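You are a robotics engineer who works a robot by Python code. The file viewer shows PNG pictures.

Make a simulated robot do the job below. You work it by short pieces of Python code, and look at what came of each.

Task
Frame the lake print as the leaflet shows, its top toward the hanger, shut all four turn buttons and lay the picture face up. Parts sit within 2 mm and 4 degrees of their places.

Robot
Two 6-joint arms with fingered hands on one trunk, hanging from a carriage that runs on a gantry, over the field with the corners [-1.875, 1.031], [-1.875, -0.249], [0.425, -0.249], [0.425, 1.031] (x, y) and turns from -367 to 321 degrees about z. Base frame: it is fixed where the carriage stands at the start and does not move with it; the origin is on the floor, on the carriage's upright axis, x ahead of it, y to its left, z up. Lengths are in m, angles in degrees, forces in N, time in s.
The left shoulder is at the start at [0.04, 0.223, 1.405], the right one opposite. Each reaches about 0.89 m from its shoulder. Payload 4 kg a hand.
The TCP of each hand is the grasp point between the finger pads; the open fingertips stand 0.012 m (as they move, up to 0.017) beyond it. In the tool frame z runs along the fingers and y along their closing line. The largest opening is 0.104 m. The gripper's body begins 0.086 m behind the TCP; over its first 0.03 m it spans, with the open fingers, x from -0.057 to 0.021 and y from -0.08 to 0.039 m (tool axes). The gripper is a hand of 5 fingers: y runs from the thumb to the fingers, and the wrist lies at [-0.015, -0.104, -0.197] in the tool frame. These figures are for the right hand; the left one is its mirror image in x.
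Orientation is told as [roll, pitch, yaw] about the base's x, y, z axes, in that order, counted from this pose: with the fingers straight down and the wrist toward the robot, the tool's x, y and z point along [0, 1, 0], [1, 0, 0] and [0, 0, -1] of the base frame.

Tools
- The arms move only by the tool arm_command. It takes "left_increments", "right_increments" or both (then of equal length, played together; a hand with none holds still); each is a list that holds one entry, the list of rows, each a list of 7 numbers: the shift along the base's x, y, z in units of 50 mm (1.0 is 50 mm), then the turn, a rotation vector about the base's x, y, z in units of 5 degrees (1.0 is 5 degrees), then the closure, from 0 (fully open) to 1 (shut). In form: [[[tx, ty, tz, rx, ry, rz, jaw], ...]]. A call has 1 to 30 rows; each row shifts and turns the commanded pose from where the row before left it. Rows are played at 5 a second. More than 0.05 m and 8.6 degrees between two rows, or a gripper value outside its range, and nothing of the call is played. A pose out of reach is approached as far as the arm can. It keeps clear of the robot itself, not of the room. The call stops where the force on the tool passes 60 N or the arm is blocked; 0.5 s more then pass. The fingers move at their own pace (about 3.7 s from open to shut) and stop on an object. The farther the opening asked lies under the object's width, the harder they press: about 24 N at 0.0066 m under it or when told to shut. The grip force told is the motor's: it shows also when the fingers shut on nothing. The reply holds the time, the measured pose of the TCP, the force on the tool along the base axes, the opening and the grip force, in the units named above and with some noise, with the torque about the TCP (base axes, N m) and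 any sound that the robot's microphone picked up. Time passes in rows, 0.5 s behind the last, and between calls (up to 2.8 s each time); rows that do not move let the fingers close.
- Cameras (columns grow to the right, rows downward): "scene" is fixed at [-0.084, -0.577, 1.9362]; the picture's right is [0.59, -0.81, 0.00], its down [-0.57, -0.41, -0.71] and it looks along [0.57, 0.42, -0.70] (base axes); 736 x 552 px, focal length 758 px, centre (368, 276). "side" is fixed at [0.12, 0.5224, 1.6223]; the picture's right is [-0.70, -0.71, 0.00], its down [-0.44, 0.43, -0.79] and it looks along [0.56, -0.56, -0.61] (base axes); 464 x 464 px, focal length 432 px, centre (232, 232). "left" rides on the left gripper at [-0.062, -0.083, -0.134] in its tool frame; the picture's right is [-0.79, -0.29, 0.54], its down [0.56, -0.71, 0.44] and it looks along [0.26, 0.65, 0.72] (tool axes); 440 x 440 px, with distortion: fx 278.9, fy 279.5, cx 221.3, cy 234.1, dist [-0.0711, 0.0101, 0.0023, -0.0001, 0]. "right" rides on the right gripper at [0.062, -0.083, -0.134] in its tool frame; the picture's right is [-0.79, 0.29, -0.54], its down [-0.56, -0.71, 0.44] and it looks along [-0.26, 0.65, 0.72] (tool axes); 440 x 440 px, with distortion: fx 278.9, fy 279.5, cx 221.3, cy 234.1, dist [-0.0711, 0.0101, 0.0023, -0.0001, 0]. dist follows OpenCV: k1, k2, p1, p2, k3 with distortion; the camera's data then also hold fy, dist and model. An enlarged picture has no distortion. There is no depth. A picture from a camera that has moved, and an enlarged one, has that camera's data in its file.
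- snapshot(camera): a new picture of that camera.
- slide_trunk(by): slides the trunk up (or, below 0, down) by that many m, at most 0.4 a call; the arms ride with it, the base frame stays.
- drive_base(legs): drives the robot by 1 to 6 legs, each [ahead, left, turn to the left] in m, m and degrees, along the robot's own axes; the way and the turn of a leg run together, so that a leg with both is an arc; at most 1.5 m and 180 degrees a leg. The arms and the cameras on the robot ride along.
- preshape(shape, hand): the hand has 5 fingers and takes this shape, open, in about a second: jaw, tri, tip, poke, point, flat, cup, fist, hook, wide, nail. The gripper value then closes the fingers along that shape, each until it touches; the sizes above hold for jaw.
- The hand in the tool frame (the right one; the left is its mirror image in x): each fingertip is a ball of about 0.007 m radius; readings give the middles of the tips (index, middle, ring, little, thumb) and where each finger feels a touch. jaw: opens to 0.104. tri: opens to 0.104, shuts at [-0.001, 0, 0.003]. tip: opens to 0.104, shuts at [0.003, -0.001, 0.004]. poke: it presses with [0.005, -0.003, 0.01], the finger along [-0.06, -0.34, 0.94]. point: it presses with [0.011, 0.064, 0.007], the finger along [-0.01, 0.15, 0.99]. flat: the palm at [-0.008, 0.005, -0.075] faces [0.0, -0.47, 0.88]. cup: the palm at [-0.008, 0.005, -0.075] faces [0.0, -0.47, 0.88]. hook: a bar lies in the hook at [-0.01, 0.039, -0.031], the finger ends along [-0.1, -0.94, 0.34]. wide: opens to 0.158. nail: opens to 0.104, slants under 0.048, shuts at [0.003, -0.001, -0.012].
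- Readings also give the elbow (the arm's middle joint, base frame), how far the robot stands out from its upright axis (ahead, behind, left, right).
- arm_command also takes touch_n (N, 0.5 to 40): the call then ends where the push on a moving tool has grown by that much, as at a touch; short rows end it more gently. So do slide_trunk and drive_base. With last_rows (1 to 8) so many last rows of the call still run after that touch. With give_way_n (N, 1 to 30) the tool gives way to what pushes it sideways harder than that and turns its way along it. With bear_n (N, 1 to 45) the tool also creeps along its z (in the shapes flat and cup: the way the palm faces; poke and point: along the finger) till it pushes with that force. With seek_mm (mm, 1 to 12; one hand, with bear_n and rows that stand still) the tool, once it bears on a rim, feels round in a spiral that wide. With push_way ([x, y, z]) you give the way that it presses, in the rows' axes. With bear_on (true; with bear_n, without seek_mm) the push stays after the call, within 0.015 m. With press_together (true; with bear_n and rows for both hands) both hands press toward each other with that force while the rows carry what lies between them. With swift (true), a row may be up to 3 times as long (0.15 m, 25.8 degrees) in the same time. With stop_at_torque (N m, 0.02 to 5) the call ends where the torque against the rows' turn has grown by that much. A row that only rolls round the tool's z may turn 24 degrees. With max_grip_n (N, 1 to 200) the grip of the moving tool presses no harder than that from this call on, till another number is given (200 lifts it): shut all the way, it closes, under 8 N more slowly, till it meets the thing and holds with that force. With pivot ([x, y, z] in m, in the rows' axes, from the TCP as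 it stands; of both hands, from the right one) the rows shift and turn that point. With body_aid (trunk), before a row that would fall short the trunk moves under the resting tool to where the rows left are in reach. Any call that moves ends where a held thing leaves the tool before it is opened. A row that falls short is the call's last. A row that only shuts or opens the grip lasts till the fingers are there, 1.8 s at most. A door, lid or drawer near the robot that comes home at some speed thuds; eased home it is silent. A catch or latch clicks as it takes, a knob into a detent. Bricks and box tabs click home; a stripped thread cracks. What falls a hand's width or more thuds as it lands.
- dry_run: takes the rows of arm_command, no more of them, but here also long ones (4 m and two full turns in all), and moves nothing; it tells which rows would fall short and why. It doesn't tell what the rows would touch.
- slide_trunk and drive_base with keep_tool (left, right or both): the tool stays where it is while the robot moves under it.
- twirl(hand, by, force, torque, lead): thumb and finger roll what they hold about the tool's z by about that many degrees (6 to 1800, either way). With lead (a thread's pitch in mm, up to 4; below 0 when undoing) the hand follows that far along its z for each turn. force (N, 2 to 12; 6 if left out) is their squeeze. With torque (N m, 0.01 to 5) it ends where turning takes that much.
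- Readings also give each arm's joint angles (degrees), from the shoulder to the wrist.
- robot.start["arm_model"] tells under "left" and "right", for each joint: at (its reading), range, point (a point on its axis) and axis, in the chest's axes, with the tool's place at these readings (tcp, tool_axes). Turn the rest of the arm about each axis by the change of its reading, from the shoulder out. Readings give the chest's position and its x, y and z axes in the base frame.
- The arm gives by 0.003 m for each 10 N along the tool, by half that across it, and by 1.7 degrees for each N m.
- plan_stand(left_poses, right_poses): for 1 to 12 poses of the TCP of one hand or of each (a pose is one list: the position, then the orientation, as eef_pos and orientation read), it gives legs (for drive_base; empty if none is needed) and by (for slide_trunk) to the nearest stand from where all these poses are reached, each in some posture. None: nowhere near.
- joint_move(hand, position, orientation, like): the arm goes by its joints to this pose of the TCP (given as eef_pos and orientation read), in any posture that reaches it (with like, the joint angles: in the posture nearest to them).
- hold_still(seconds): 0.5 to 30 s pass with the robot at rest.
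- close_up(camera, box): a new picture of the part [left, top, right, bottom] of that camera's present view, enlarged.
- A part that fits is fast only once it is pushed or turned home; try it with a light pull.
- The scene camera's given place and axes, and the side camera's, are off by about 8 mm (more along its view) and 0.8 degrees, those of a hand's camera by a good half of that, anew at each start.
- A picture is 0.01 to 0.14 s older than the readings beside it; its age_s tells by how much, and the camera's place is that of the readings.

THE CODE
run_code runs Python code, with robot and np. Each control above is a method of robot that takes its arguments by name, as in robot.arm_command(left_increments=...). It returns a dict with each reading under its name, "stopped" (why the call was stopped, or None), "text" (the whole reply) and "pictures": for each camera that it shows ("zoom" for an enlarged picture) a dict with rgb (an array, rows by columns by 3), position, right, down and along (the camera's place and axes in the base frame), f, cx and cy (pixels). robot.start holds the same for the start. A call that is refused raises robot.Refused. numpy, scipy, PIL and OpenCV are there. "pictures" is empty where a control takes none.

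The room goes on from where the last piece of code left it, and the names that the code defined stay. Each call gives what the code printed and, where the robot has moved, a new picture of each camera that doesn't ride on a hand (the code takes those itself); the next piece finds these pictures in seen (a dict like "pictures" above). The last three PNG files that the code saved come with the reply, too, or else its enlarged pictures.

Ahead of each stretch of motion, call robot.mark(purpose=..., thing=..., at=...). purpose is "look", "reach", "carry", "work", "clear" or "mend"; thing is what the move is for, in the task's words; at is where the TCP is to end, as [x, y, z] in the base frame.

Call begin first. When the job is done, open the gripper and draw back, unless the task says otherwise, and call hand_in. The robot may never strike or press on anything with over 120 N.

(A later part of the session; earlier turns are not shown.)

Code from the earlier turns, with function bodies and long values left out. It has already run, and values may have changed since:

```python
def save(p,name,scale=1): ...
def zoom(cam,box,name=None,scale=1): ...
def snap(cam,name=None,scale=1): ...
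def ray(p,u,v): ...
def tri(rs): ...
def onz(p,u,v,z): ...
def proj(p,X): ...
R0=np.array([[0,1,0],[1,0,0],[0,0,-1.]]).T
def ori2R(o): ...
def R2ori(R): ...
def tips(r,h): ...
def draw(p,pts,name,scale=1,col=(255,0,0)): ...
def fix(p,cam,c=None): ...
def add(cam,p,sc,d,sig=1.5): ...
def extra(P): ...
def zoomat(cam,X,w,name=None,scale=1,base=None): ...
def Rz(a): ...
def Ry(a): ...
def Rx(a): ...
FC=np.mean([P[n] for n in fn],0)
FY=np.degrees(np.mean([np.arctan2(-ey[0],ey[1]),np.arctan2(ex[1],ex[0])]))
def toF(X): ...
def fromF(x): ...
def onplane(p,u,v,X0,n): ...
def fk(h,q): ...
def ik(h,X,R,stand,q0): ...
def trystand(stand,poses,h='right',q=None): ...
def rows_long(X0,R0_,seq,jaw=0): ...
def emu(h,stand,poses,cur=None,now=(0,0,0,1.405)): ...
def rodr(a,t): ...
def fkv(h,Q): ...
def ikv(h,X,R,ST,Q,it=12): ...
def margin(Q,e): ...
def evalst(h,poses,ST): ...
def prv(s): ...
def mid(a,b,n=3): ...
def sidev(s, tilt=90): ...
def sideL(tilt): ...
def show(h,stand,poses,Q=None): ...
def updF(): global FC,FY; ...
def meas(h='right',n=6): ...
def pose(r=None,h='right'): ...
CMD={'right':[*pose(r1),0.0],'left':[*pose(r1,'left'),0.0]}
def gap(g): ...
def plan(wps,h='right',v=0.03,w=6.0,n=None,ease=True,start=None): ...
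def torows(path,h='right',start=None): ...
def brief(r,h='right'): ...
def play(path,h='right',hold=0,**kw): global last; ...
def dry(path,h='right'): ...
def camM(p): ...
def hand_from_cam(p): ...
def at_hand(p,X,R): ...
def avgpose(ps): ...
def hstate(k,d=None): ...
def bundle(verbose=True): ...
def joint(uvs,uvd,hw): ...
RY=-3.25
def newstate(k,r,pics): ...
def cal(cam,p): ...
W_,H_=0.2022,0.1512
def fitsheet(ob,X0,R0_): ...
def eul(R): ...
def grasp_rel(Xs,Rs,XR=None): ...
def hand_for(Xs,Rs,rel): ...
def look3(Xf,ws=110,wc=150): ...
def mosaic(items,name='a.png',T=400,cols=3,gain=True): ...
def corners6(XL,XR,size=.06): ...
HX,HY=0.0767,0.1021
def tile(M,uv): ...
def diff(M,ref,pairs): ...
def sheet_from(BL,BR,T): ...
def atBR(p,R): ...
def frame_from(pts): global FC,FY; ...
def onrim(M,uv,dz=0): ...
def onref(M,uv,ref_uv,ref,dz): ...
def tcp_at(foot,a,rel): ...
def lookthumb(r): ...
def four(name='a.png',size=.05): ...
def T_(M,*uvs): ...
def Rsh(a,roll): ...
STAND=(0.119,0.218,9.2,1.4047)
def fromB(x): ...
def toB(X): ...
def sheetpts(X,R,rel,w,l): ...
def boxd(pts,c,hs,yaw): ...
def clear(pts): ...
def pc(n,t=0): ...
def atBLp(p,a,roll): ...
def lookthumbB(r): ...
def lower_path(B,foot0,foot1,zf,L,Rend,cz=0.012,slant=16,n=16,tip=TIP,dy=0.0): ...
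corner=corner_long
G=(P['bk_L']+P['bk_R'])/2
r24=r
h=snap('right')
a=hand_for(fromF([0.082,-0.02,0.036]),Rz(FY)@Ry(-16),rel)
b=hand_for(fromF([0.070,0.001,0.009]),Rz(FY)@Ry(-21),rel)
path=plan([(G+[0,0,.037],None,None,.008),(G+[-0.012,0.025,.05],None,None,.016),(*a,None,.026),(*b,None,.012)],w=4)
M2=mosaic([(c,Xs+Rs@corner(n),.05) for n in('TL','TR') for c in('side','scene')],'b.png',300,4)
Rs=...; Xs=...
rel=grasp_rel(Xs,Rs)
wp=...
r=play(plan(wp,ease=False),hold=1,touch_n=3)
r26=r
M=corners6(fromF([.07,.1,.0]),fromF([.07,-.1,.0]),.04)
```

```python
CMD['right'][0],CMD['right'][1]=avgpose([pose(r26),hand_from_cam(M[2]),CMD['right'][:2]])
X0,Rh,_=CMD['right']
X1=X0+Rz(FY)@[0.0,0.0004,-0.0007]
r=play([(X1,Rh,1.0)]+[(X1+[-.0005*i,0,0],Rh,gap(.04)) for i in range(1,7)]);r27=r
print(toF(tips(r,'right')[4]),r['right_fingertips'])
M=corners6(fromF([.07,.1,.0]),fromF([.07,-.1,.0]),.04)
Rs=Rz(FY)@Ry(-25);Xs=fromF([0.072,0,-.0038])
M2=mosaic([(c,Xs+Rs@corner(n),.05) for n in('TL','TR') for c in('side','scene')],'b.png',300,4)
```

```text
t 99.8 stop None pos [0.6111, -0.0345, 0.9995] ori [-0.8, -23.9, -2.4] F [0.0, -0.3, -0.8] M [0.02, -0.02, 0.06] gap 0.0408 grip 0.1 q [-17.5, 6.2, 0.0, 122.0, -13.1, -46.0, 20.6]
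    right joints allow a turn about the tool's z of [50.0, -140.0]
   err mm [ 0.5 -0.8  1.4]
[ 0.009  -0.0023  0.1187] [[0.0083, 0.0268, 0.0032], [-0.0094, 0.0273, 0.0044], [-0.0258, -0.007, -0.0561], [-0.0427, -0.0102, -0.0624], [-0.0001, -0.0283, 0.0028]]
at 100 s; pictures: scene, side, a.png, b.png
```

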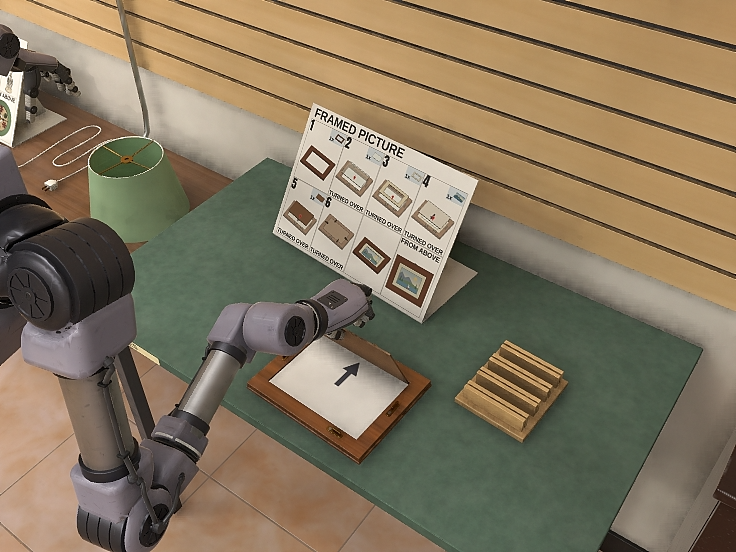

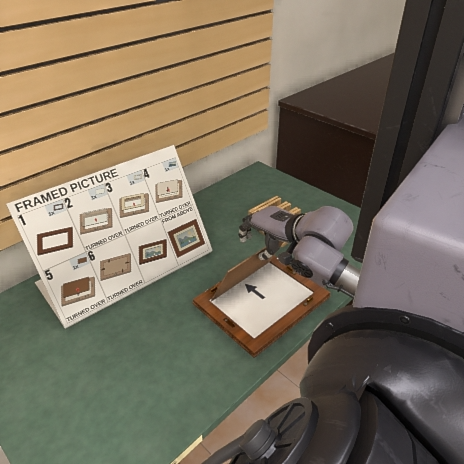

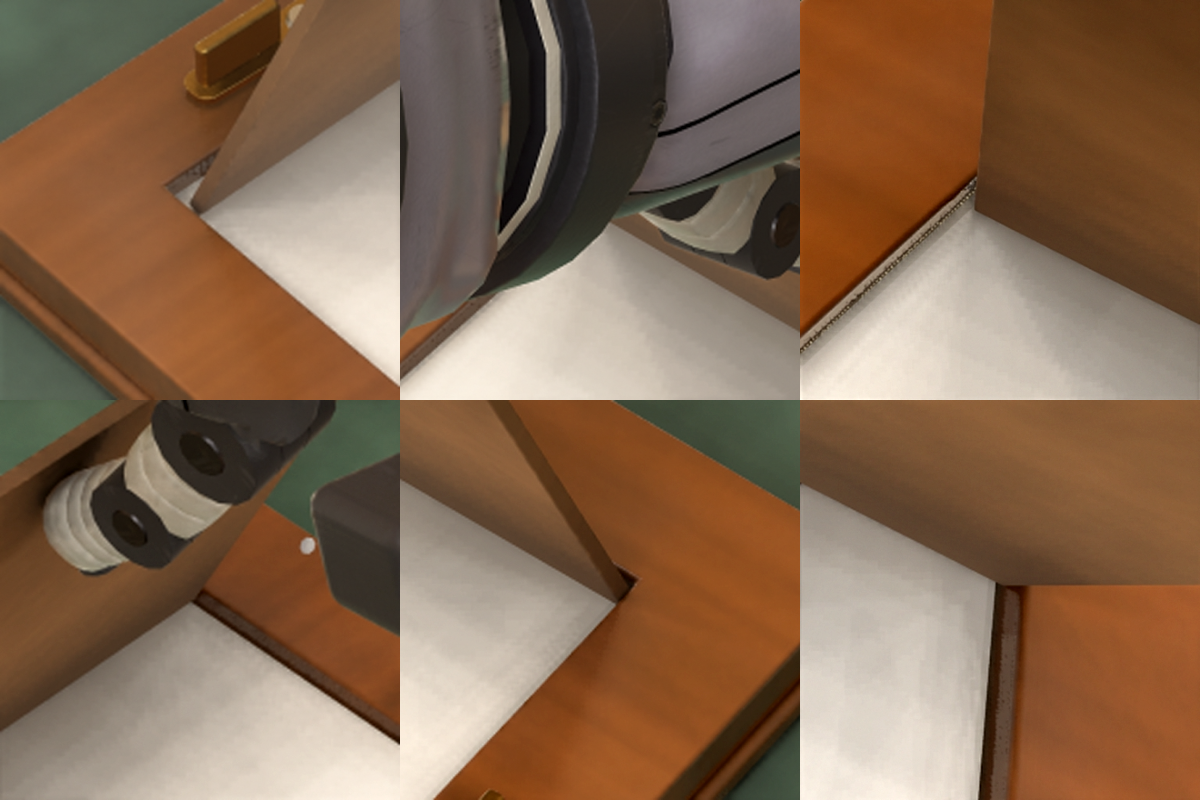

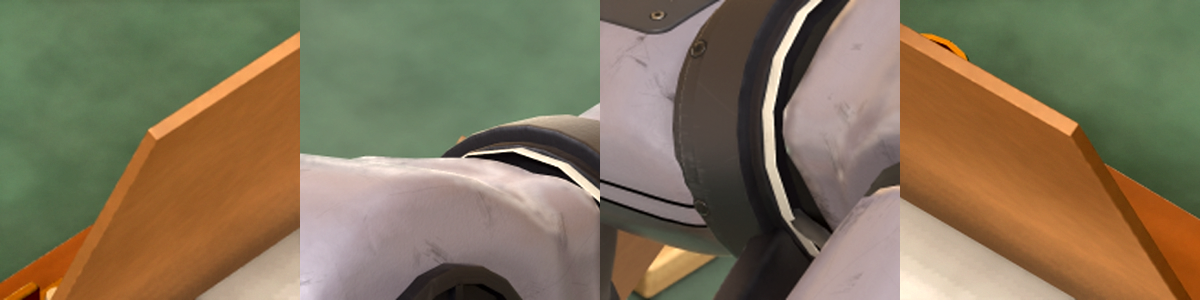

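```python
bl=toF(onrim(M,(200,214),-.0038));br=toF(onrim(M,(193,601),-.0038));print(bl,br)
f0=(bl[0]+br[0])/2
path=lower_path(Rz(FY),f0,0.0764,-0.0038,0.1513,Rz(FY)@ori2R([0,-23,0]),n=15,dy=0.0007)
print(dry(path))
r=play(path,hold=1);r28=r
print(toF(tips(r,'right')[4]))
M=lookthumb(r)
z=zoomat('side',FC,150,'b.png',2)
M2=mosaic([(c,fromF([-.072,s*.101,.02]),.07) for s in(1,-1) for c in('side','scene')],'c.png',330,4)
```

```text
[ 0.0703  0.0998 -0.0038] [ 0.0736 -0.102  -0.0038]
th0 65.51346364969267 d0 0.01461142961100409 psi 50.99999999999999 th_end 11.551312920121989 E [-0.0718  0.0265] C [-0.0697  0.012 ] y -0.0006909843374167038
every row is in reach
t 103.3 stop None pos [0.5317, -0.0287, 0.8932] ori [-0.2, -22.9, -2.0] F [0.4, 0.3, -0.2] M [-0.01, -0.03, 0.02] gap 0.0402 grip 0.1 q [-30.4, 2.5, 0.0, 109.3, -27.4, -22.2, 33.8]
    right_touch [None, None, None, None, [-0.0004, -0.0265, -0.0093]]
    right joints allow a turn about the tool's z of [50.0, -160.0]
   err mm [-1.1  0.9  1. ]
[-0.0708 -0.0001  0.0128]
at 103 s; pictures: scene, side, a.png, b.png, c.png
```

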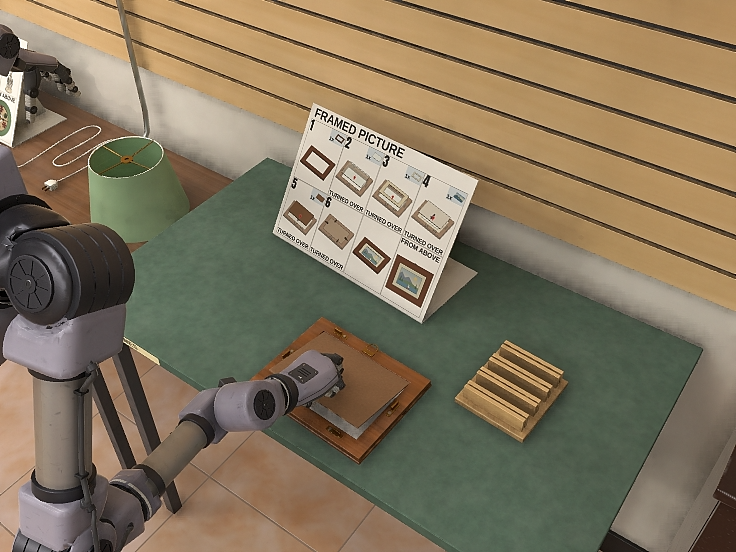

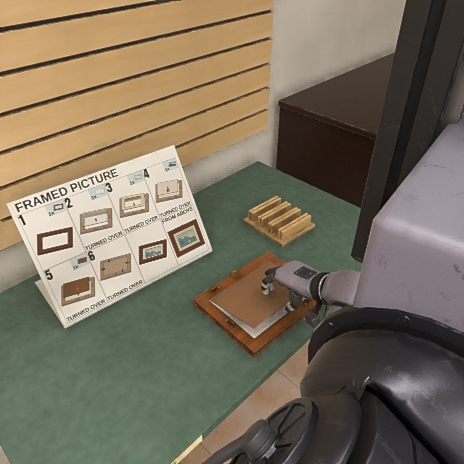

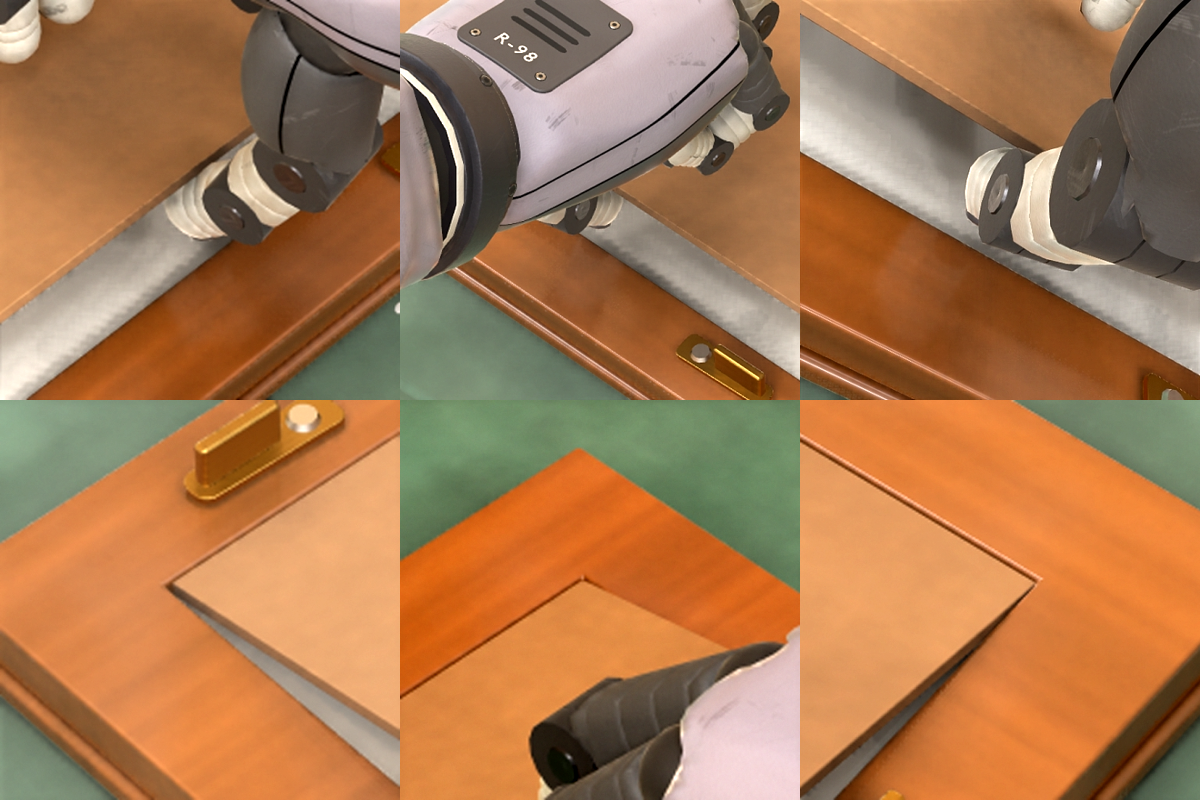

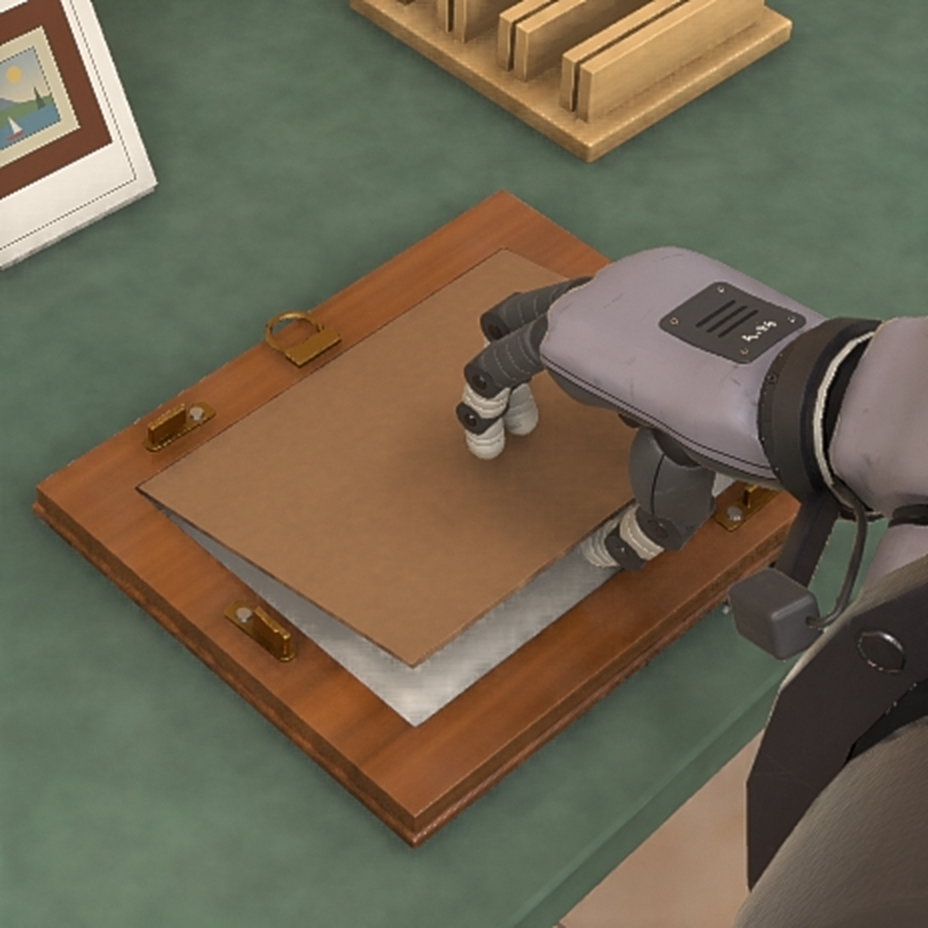

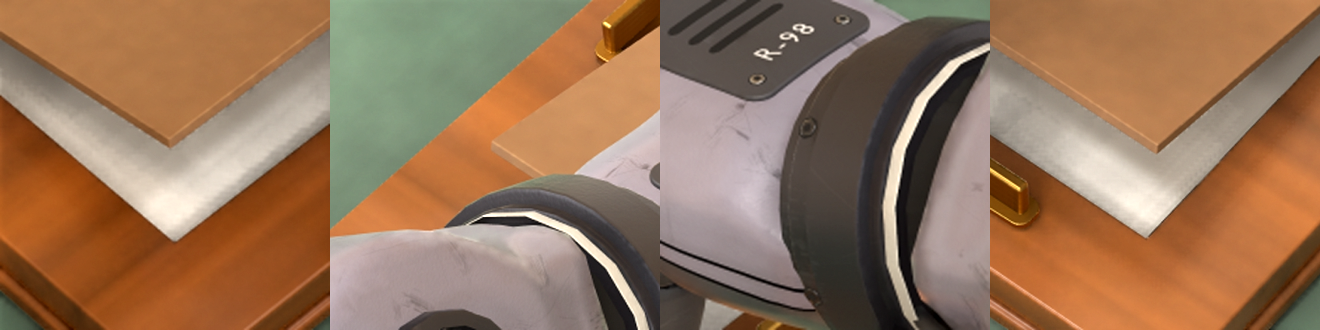

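```python
c=toF(T_(M2,(169,139),(492,141)));n=toF(onrim(M2,(175,242)));print(n,toF(onrim(M2,(1147,238))))
dy=float(np.clip((n[1]-0.001)-c[1],-.0015,.0015));print(dy)
X0,Rh,j=CMD['right'];B=Rz(FY)
robot.mark(purpose='clear',thing='backing board',at=(X0+B@[-.016,0,0]).tolist())
r=play(plan([(X0+B@[-.005,dy,-.001],None),(X0+B@[-.016,dy,-.0012],None)],v=.0024,ease=False),hold=1);r29=r
z=zoomat('side',FC,150,'b.png',2)
M=four(size=.04)
h=snap('right','c.png',2)
```

```text
F [-72.3 100.5  28.5] [0.1 0.1]
[-0.0771  0.1023  0.    ] [-0.0769 -0.1023  0.    ]
0.0008118497565905852
t 105.2 stop None pos [0.5172, -0.0279, 0.891] ori [-0.2, -22.9, -2.0] F [0.8, 0.1, 1.2] M [-0.01, -0.02, 0.02] gap 0.0405 grip 0.0 q [-32.8, 2.3, 0.0, 109.7, -30.1, -20.5, 36.4]
    right joints allow a turn about the tool's z of [40.0, -160.0]
   err mm [ 0.4  0.2 -0. ]
at 105 s; pictures: scene, side, b.png, a.png, c.png
```

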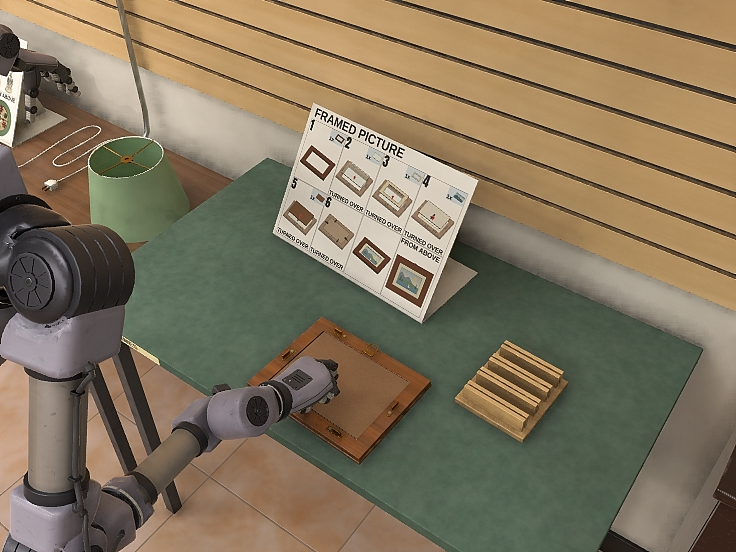

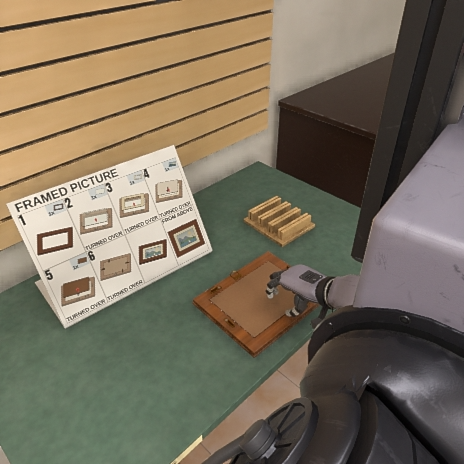

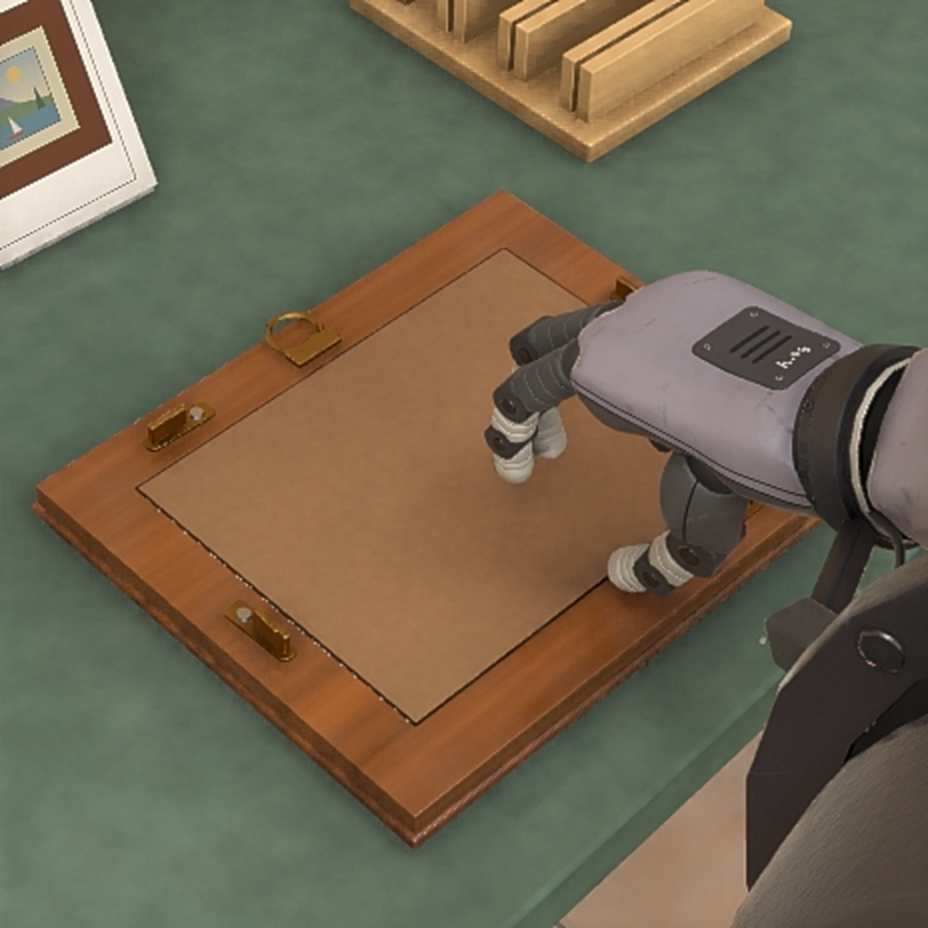

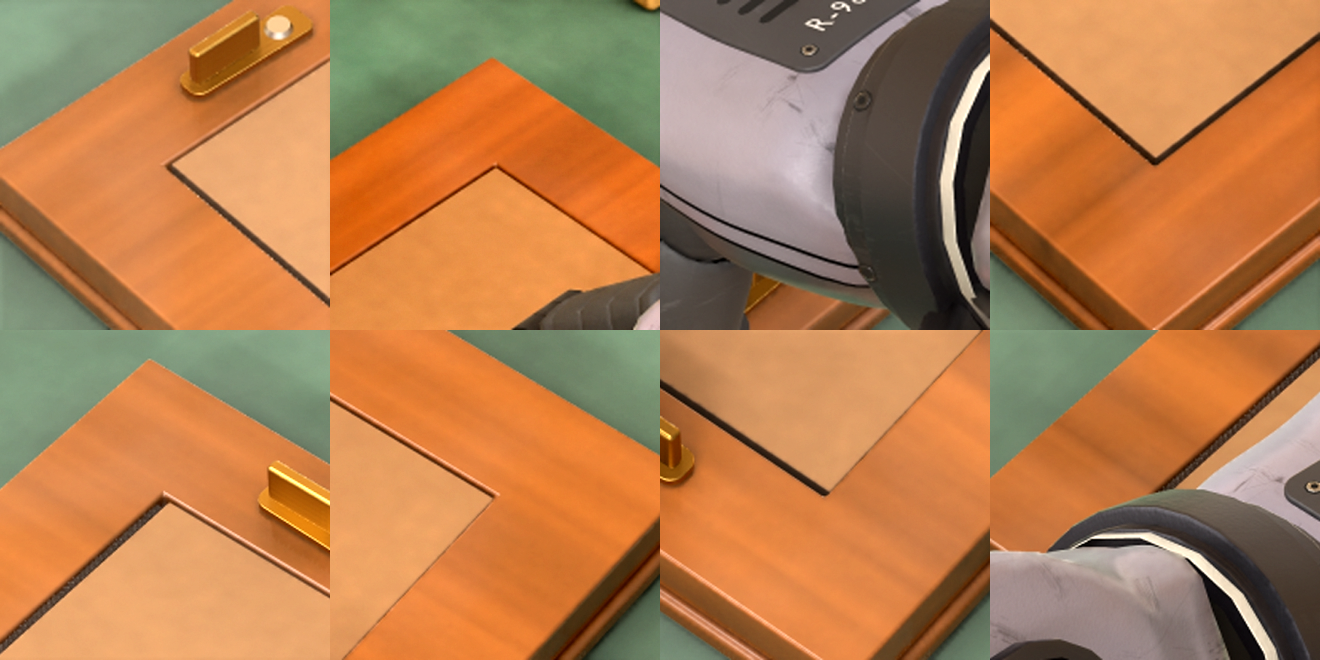

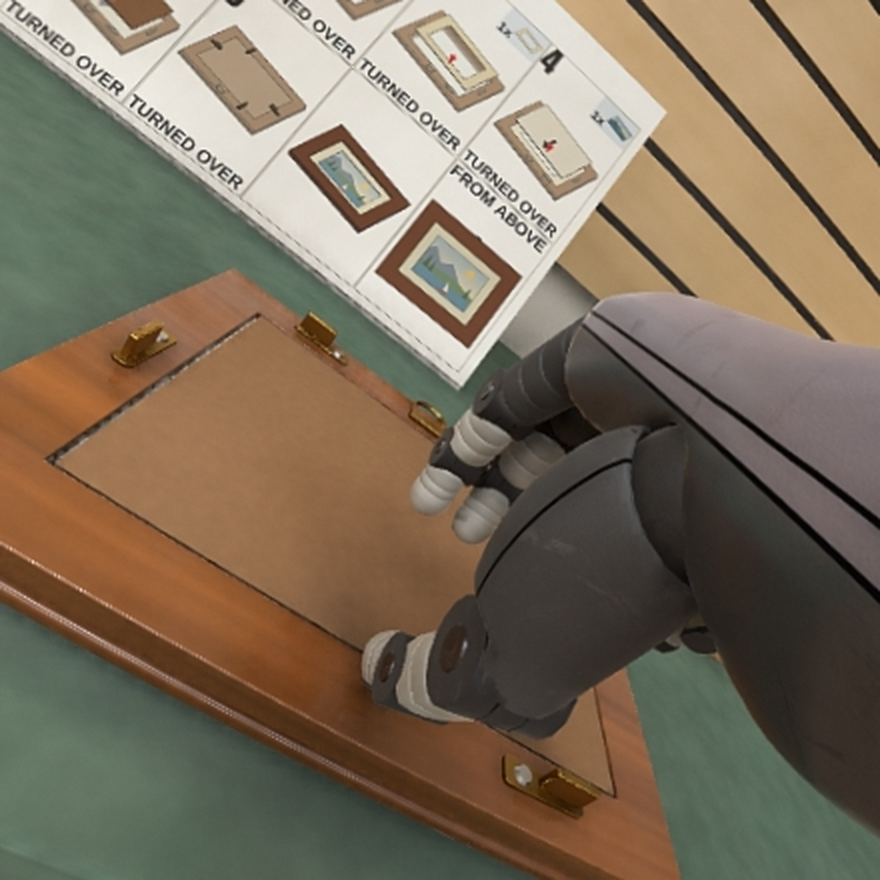

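```python
M=mosaic([('right',fromF([-HX,HY,0]),.025),('right',fromF([-HX,-HY,0]),.025),('scene',fromF([HX,HY,0]),.03),('right',fromF([-.0885,-.064,0.004]),.045),('right',fromF([-.01,.114,0.004]),.045),('right',fromF([-.103,.06,-0.008]),.045)])
```

```text
at 105 s; pictures: a.png
```

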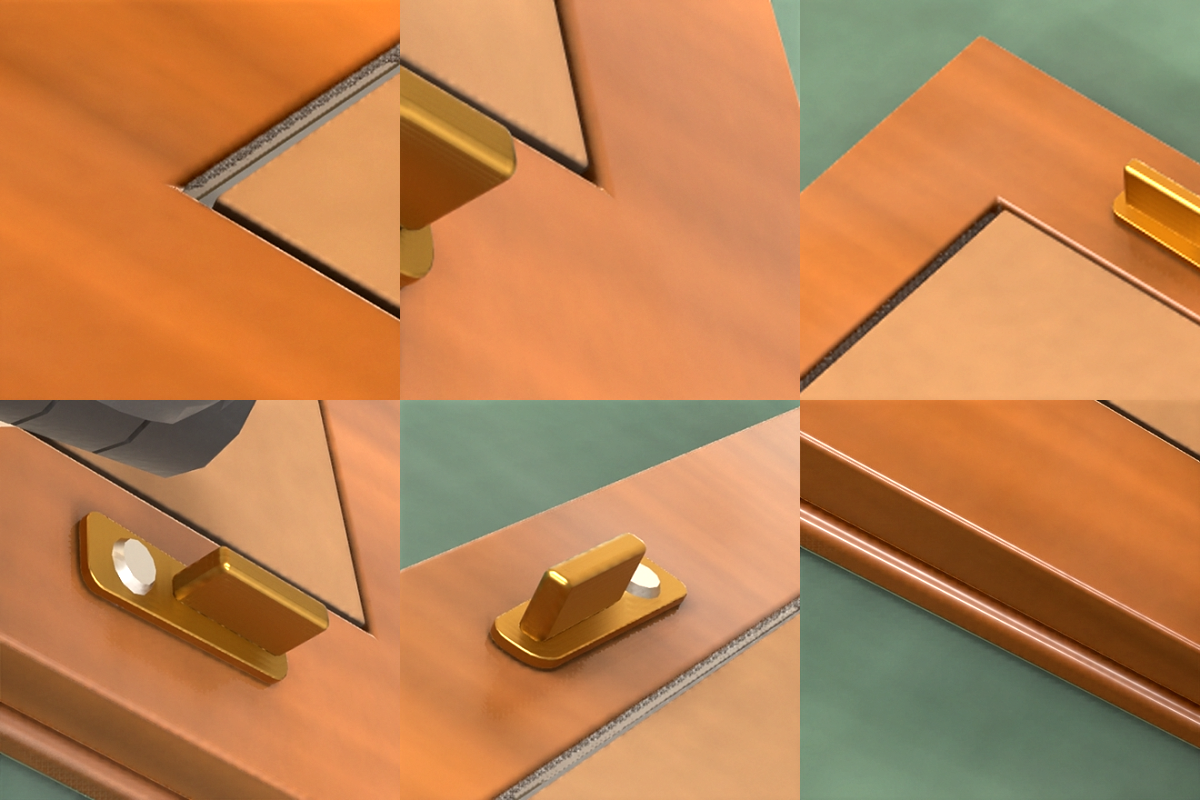

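```python
BT={'near':([-0.0885,-0.0547],-90),'right':([0,-0.1141],0),'far':([0.0884,0.060],90),'left':([0,0.1142],180)}
def bpt(n,rho,phi,off,z):
    (px,py),a=BT[n];return fromF(np.array([px,py,z])+Rz(a+phi)@[rho,-off,0])
ps=[(bpt(n,.02,0,.012,.013),[0,-15,y]) for n,y in[('near',15),('right',25),('far',45),('left',60)]]
show('right',STAND,ps+[(fromF([-.05,0,.01]),[0,-15,20]),(fromF([-.11,0,.01]),[0,-15,15])],[-33,2,110,-30,-20,36])
def flipposes(y,p0=-42,yaw=90):
    out=[([0.47,y,.90],[0,-15,10]),([0.42,y,.89],[0,-30,0]),([0.41,y,.868],[0,p0,0]),([0.445,y,.862],[0,p0,0]),([0.46,y,.94],[0,p0,0]),([0.49,y,1.0],[0,p0,0]),([0.55,y,1.04],[0,-20,0]),([0.6,y,1.06],[0,0,0])]
    c=np.array([0.6,-0.04,0]);d=Rz(yaw)@[1,0,0]
    out+=[(list((c-d*.09+[.6,y,0])/2+[0,0,1.06]),[0,0,yaw/2]),(list(c-d*.09+[0,0,1.055]),[0,5,yaw]),(list(c-d*.02+[0,0,1.035]),[0,25,yaw]),(list(c+d*.035+[0,0,.995]),[0,45,yaw]),(list(c+d*.07+[0,0,.885]),[0,42,yaw]),(list(c+d*.11+[0,0,.885]),[0,42,yaw])]
    return out
for y,yaw in[(-.03,90),(-.12,45)]:
    print(y,yaw);show('right',STAND,flipposes(y,yaw=yaw),[-33,2,110,-30,-20,36])
```

```text
[ 0.474 -0.101  0.88 ] [ -0. -15.  15.] [-43.  30. 114.   5. -17.  21.]  9 el [ 0.04 -0.19  1.17] wr [ 0.33 -0.15  1.04]
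   [ 0.592 -0.158  0.88 ] [ -0. -15.  25.] [-23.  44. 101.  58. -24. -20.]  16 el [ 0.16 -0.24  1.16] wr [ 0.46 -0.24  1.04]
   [0.681 0.045 0.88 ] [  0. -15.  45.] [  5.  14.  91.  48. -55. -45.]  35 el [ 0.27 -0.07  1.07] wr [ 0.58 -0.07  1.04]
   [0.563 0.096 0.88 ] [  0. -15.  60.] [ -9.  10. 108.  50. -64. -54.]  28 el [ 0.18 -0.06  1.07] wr [ 0.5  -0.04  1.04]
   [ 0.528 -0.029  0.877] [ -0. -15.  20.] [-29.  16. 115.  20. -33.  -7.]  25 el [ 0.08 -0.11  1.1 ] wr [ 0.39 -0.09  1.04]
   [ 0.468 -0.026  0.877] [ -0. -15.  15.] [-39.  11. 120.   9. -28.  -1.]  20 el [ 0.02 -0.09  1.12] wr [ 0.32 -0.08  1.04]
-0.03 90
   [ 0.47 -0.03  0.9 ] [ -0. -15.  10.] [-40.   9. 123.   1. -31.   8.]  21 el [ 0.01 -0.08  1.12] wr [ 0.32 -0.07  1.06]
   [ 0.42 -0.03  0.89] [  0. -30.   0.] [-49.  -5. 117.  -0.  -2.  -1.] err -99 el [-0.05 -0.01  1.16] wr [ 0.23 -0.03  1.01]
   [ 0.41  -0.03   0.868] [  0. -42.   0.] [-48.  -2. 107.  22.  22. -20.]  5 el [-0.04 -0.02  1.15] wr [ 0.2  -0.05  0.94]
   [ 0.445 -0.03   0.862] [  0. -42.   0.] [-43.   0. 106.  31.  18. -27.]  9 el [-0.02 -0.03  1.13] wr [ 0.24 -0.05  0.94]
   [ 0.46 -0.03  0.94] [  0. -42.   0.] [-50.  18. 129. 101.  20. -85.]  12 el [-0.02 -0.14  1.17] wr [ 0.25 -0.05  1.02]
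   [ 0.49 -0.03  1.  ] [  0. -42.   0.] [-48.  33. 138. 124.  34. -98.]  6 el [ 0.03 -0.21  1.19] wr [ 0.28 -0.05  1.08]
   [ 0.55 -0.03  1.04] [  0. -20.   0.] [ -25.   59.  139.  184.   60. -118.]  -20 el [ 0.2  -0.3   1.23] wr [ 0.38 -0.05  1.19]
   [ 0.6  -0.03  1.06] [0. 0. 0.] [   1.   49.  123.  214.   81. -147.]  -50 el [ 0.27 -0.25  1.18] wr [ 0.5  -0.05  1.26]
   [ 0.6  -0.08  1.06] [ 0.  0. 45.] [  -6.   65.  102.  262.   56. -210.]  -98 el [ 0.26 -0.3   1.26] wr [ 0.54 -0.16  1.26]
   [ 0.6   -0.13   1.055] [ 0.  5. 90.] [  12.   53.   81.  264.   95. -265.]  -100 el [ 0.31 -0.26  1.21] wr [ 0.62 -0.22  1.26]
   [ 0.6   -0.06   1.035] [ 0. 25. 90.] [  18.   36.   95.  229.  109. -253.]  -81 el [ 0.34 -0.18  1.15] wr [ 0.62 -0.07  1.26]
   [ 0.6   -0.005  0.995] [-0. 45. 90.] [  19.   13.  100.  185.  119. -263.]  -91 el [ 0.34 -0.05  1.1 ] wr [0.62 0.06 1.21]
   [0.6   0.03  0.885] [-0. 42. 90.] [  15.    7.   85.  182.  101. -262.]  -90 el [ 0.32 -0.02  1.08] wr [0.62 0.08 1.1 ]
   [0.6   0.07  0.885] [-0. 42. 90.] [  16.    2.   84.  177.  101. -262.]  -90 el [0.32 0.01 1.08] wr [0.62 0.12 1.1 ]
-0.12 45
   [ 0.47 -0.12  0.9 ] [ -0. -15.  10.] [-47.  35. 113. -19. -15.  52.]  7 el [ 0.04 -0.22  1.19] wr [ 0.32 -0.16  1.06]
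   [ 0.42 -0.12  0.89] [  0. -30.   0.] [ -54.   38.  100. -110.  -27.  152.]  12 el [ 0.03 -0.24  1.22] wr [ 0.23 -0.14  1.01]
   [ 0.41  -0.12   0.868] [  0. -42.   0.] [ -50.   32.   89. -135.  -40.  172.]  0 el [ 0.02 -0.21  1.19] wr [ 0.2  -0.14  0.94]
   [ 0.445 -0.12   0.862] [  0. -42.   0.] [ -44.   32.   87. -136.  -37.  172.]  0 el [ 0.04 -0.2   1.17] wr [ 0.24 -0.14  0.94]
   [ 0.46 -0.12  0.94] [  0. -42.   0.] [ -52.   40.  102. -114.  -36.  156.]  14 el [ 0.04 -0.25  1.22] wr [ 0.25 -0.14  1.02]
   [ 0.49 -0.12  1.  ] [  0. -42.   0.] [-56.  50. 111. -94. -39. 142.]  10 el [ 0.07 -0.28  1.25] wr [ 0.28 -0.14  1.08]
   [ 0.55 -0.12  1.04] [  0. -20.   0.] [-54.  75. 127. -35. -43. 108.] err -99 el [ 0.15 -0.32  1.29] wr [ 0.38 -0.13  1.19]
   [ 0.6  -0.12  1.06] [0. 0. 0.] [-43.  88. 128.  16. -44.  90.] err -99 el [ 0.26 -0.33  1.38] wr [ 0.48 -0.14  1.24]
   [ 0.568 -0.112  1.06 ] [ 0.  0. 22.] [-36.  79. 135.  52. -35.  33.] err -99 el [ 0.26 -0.33  1.38] wr [ 0.47 -0.14  1.23]
   [ 0.536 -0.104  1.055] [ 0.  5. 45.] [-34.  88. 135.  72. -29.   4.] err -99 el [ 0.24 -0.33  1.31] wr [ 0.49 -0.14  1.24]
   [ 0.586 -0.054  1.035] [-0. 25. 45.] [-58.  88. 123.  30. -12.  84.] err -99 el [ 0.25 -0.33  1.37] wr [ 0.44 -0.19  1.16]
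   [ 0.625 -0.015  0.995] [ 0. 45. 45.] [-53.  88. 124.  86. -23.  62.] err -99 el [ 0.25 -0.33  1.37] wr [ 0.39 -0.22  1.1 ]
   [0.649 0.009 0.885] [-0. 42. 45.] [ 29.  -2.  63.  -4. -96. -35.]  5 el [0.38 0.04 1.12] wr [0.7  0.04 1.1 ]
   [0.678 0.038 0.885] [-0. 42. 45.] [ 36.  -4.  51.  -6. -91. -33.]  0 el [0.41 0.06 1.14] wr [0.73 0.07 1.1 ]
at 105 s; pictures: none, as the robot has not moved
```

```python
Rb=ori2R([0,-10,15])
T0=bpt('near',.0205,0,.0125,.010)
robot.mark(purpose='reach',thing='near turn button',at=T0.tolist())
X0=CMD['right'][0]
path=plan([(X0+[-.003,-.008,.018],[0,-20,1]),(T0+[.008,.012,.045],Rb)],v=.016,w=5)
print(dry(path));r=play(path)
r=robot.preshape(shape='poke',hand='right');last=r;CMD['right'][2]=0.0;brief(r);print(r['right_fingertips']);r30=r
h=snap('right');draw(fix(h,'right'),np.vstack([tips(r,'right')[:1],bpt('near',0,0,0,.0035),bpt('near',.024,0,0,.0115)]),'a.png',2)
print((hand_from_cam(h)[0]-CMD['right'][0])*1000)
k=zoomat('scene',T0+[0,0,.02],120);draw(fix(k,'scene'),np.vstack([tips(r,'right'),bpt('near',0,0,0,.0035),bpt('near',.024,0,0,.0115)]),'b.png',1.5)
```

```text
every row is in reach
t 107.4 stop None pos [0.4795, -0.0903, 0.9209] ori [-0.3, -9.8, 15.2] F [1.0, 0.1, 0.4] M [0.01, 0.0, 0.0] gap 0.0405 grip 0.1 q [-43.3, 34.9, 0.0, 123.8, 6.5, -31.6, 25.1]
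    right joints allow a turn about the tool's z of [130.0, -130.0]
   err mm [-1.8 -0.7 -0.9]
t 109.0 stop None pos [0.4794, -0.0907, 0.9209] ori [-0.4, -9.8, 15.2] F [0.4, -0.2, 0.3] M [0.01, 0.04, 0.02] gap 0.0 grip 0.1 q [-43.4, 34.9, 0.0, 123.7, 6.4, -31.5, 25.2]
[[0.0061, 0.0033, 0.0039], [-0.0093, -0.0036, -0.0425], [-0.0265, -0.0073, -0.0502], [-0.0425, -0.0098, -0.0556], [0.012, 0.0, -0.0367]]
[ 0.7728 -0.8745  0.2717]
at 109 s; pictures: scene, side, a.png, b.png
```

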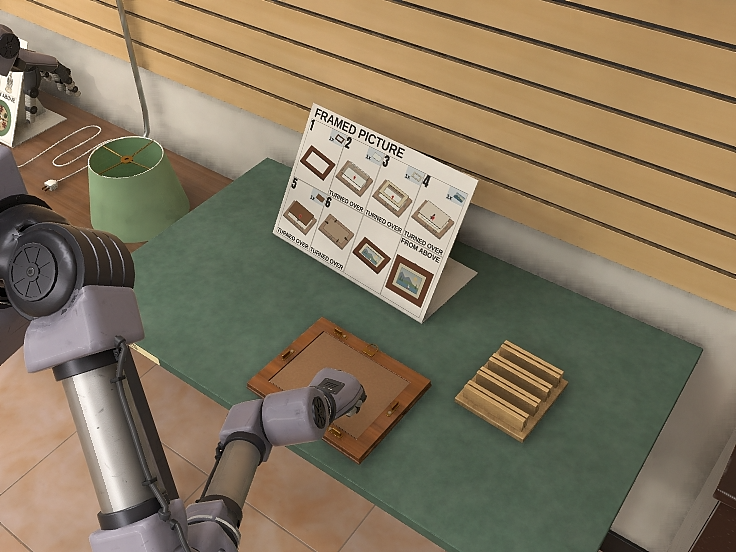

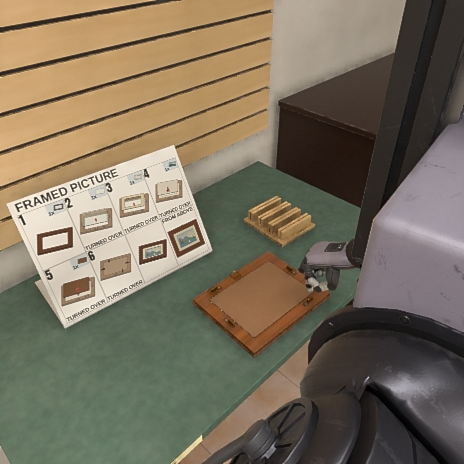

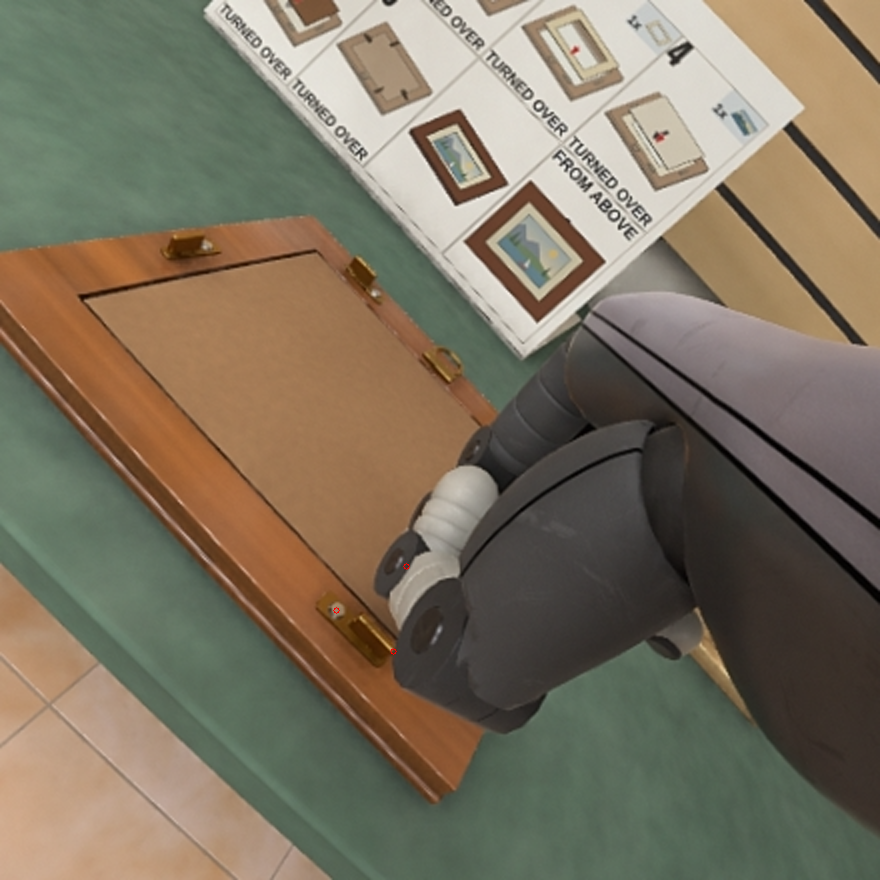

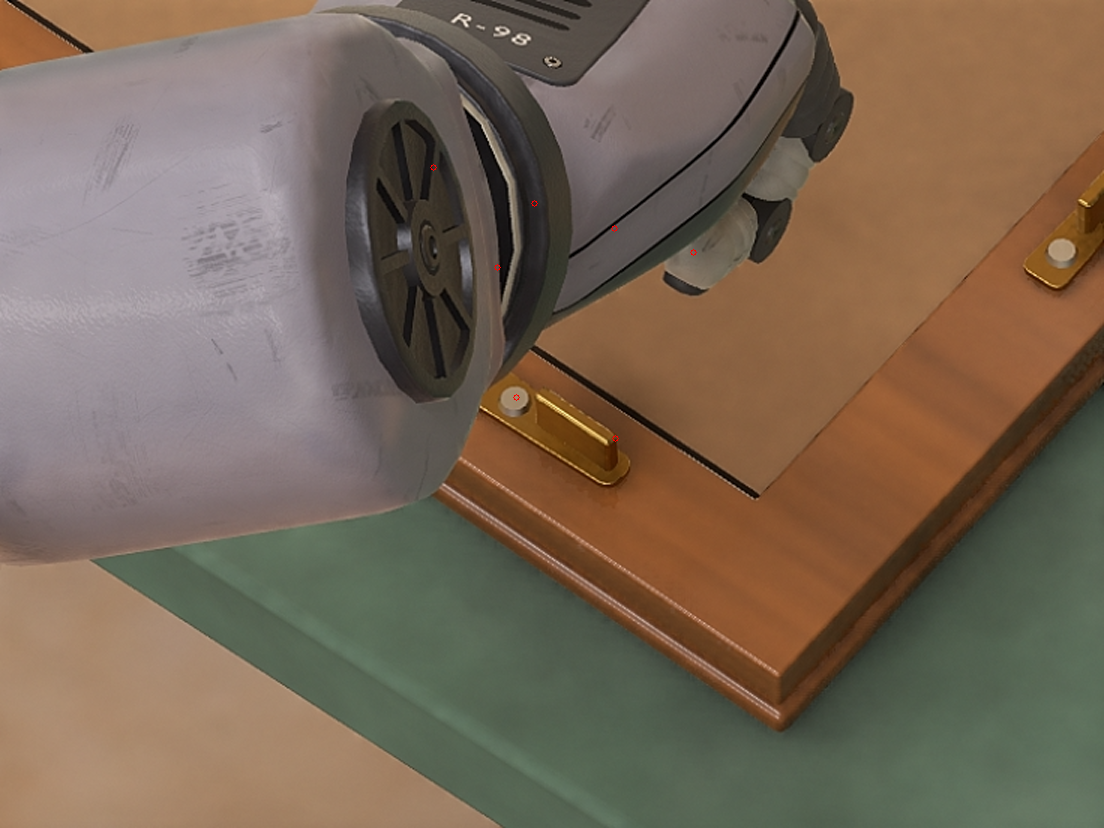

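```python
CMD['right'][0],CMD['right'][1]=avgpose([pose(r30),hand_from_cam(h),CMD['right'][:2]])
PK=np.array([0.0058,0.002,0.0037])
def tipat(T,R): return T-R@PK,R
r=play(plan([(*tipat(bpt('near',.020,0,.0135,.024),Rb),None,.012),(*tipat(bpt('near',.020,0,.0135,.0102),Rb),None,.006)],ease=False),touch_n=3)
print(r['right_fingertips'][0]);PK=(np.array(r['right_fingertips'][0])+[0.0058,r['right_fingertips'][0][1],0.0037])/2
assert not r['stopped']
def arc(n,R,phis,off=.0085,z=.0102): return [(*tipat(bpt(n,.020-.004*p/90,p,off,z),R),0.0) for p in phis]
robot.mark(purpose='work',thing='near turn button',at=arc('near',Rb,[90])[0][0].tolist())
r=play([(*tipat(bpt('near',.020,0,.0105,.0102),Rb),0.0)]+arc('near',Rb,[2,11,20,29,38]),hold=2,touch_n=8);r31=r
def lookbtn(n,name='a.png'):
    c=bpt(n,.01,45,0,.004)
    return mosaic([(cam,c,.06) for cam in('side','scene','right')]+[('side',fromF([HX,HY,0]),.04),('side',fromF([-HX,HY,0]),.04),('scene',fromF([HX,-HY,0]),.04)],name)
M=lookbtn('near')
```

```text
t 111.4 stop None pos [0.4729, -0.106, 0.8814] ori [-0.1, -10.3, 15.2] F [0.2, 0.4, 0.0] M [0.01, 0.02, 0.0] gap 0.0 grip 0.1 q [-42.8, 32.3, 0.0, 116.0, 8.9, -24.0, 20.0]
    right joints allow a turn about the tool's z of [140.0, -140.0]
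   err mm [1.6 1.3 1.1]
[0.0049, 0.0, 0.003]
t 113.5 stop None pos [0.4915, -0.1065, 0.879] ori [0.0, -10.2, 15.2] F [-1.7, -0.4, -0.1] M [0.01, -0.02, 0.02] gap 0.0 grip 0.0 q [-38.8, 31.8, 0.0, 115.1, 12.9, -26.9, 16.2]
    left_mean force [-0.08, -0.04, -0.04]
    right_mean force [-1.14, -0.55, 0.51]
    right_touch [[0.0102, 0.008, 0.0047], None, None, None, None]
    right joints allow a turn about the tool's z of [140.0, -140.0]
   err mm [ 0.3  0.3 -1.3]
at 114 s; pictures: scene, side, a.png
```

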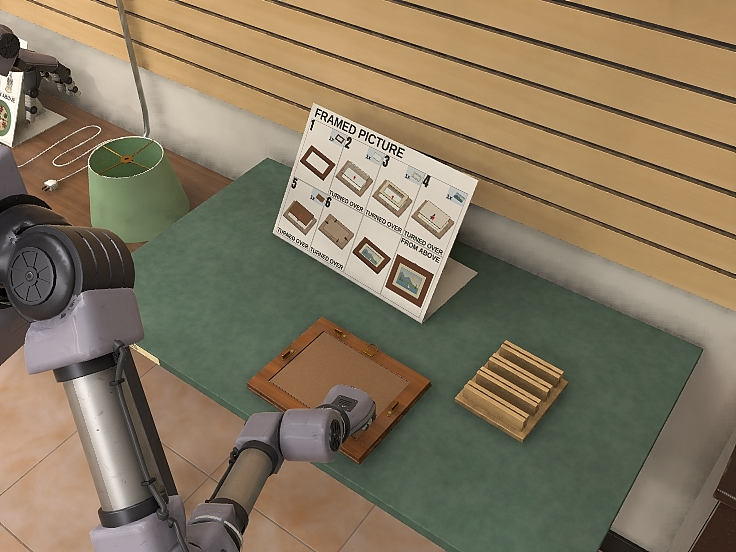

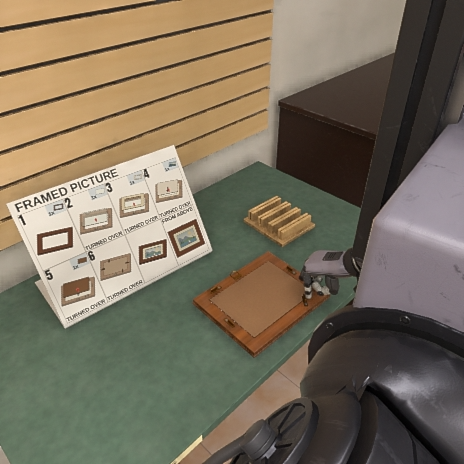

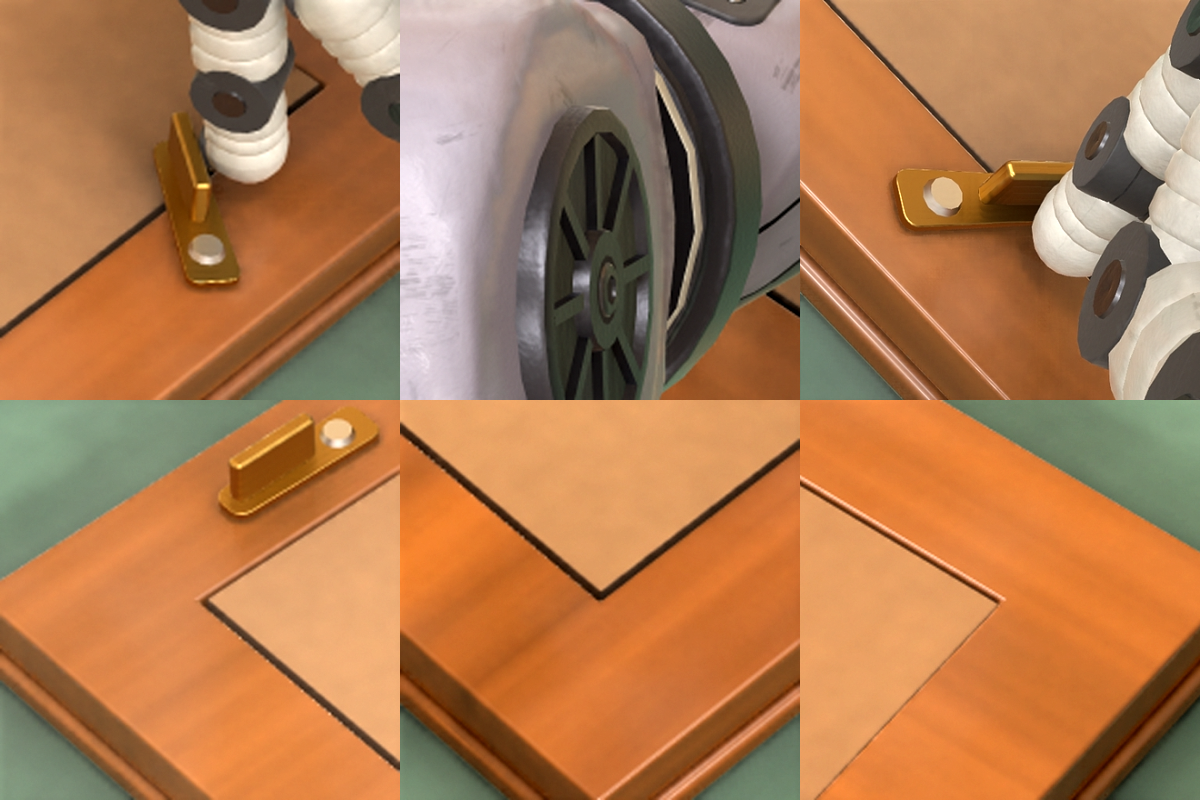

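```python
def bang(n,M,a,b,dz=.0112):
    A=toF(onrim(M,a,dz));B_=toF(onrim(M,b,dz));d=B_-A
    ang=(np.degrees(np.arctan2(d[1],d[0]))-BT[n][1]+180)%360-180;print('  ',n,'angle',round(ang,1),A,B_);return ang
bang('near',M,(203,187),(178,114));bang('near',M,(1010,165),(1072,168))
r=play(arc('near',Rb,[47,56,65,74,82]),hold=1,touch_n=8);r32=r
M=lookbtn('near')
```

```text
near angle 54.4 [-0.0837 -0.0588  0.0112] [-0.0698 -0.0688  0.0112]
   near angle 52.4 [-0.0824 -0.0589  0.0112] [-0.0733 -0.0659  0.0112]
t 115.0 stop None pos [0.5028, -0.0983, 0.8803] ori [-0.1, -10.2, 15.2] F [-0.8, -0.7, -0.3] M [0.0, 0.01, -0.02] gap 0.0 grip 0.1 q [-36.3, 29.9, 0.0, 115.1, 14.3, -29.5, 13.2]
    right_touch [[0.01, 0.0041, 0.0036], None, None, None, None]
    right joints allow a turn about the tool's z of [140.0, -130.0]
   err mm [0.8 0.  0. ]
at 115 s; pictures: scene, side, a.png
```

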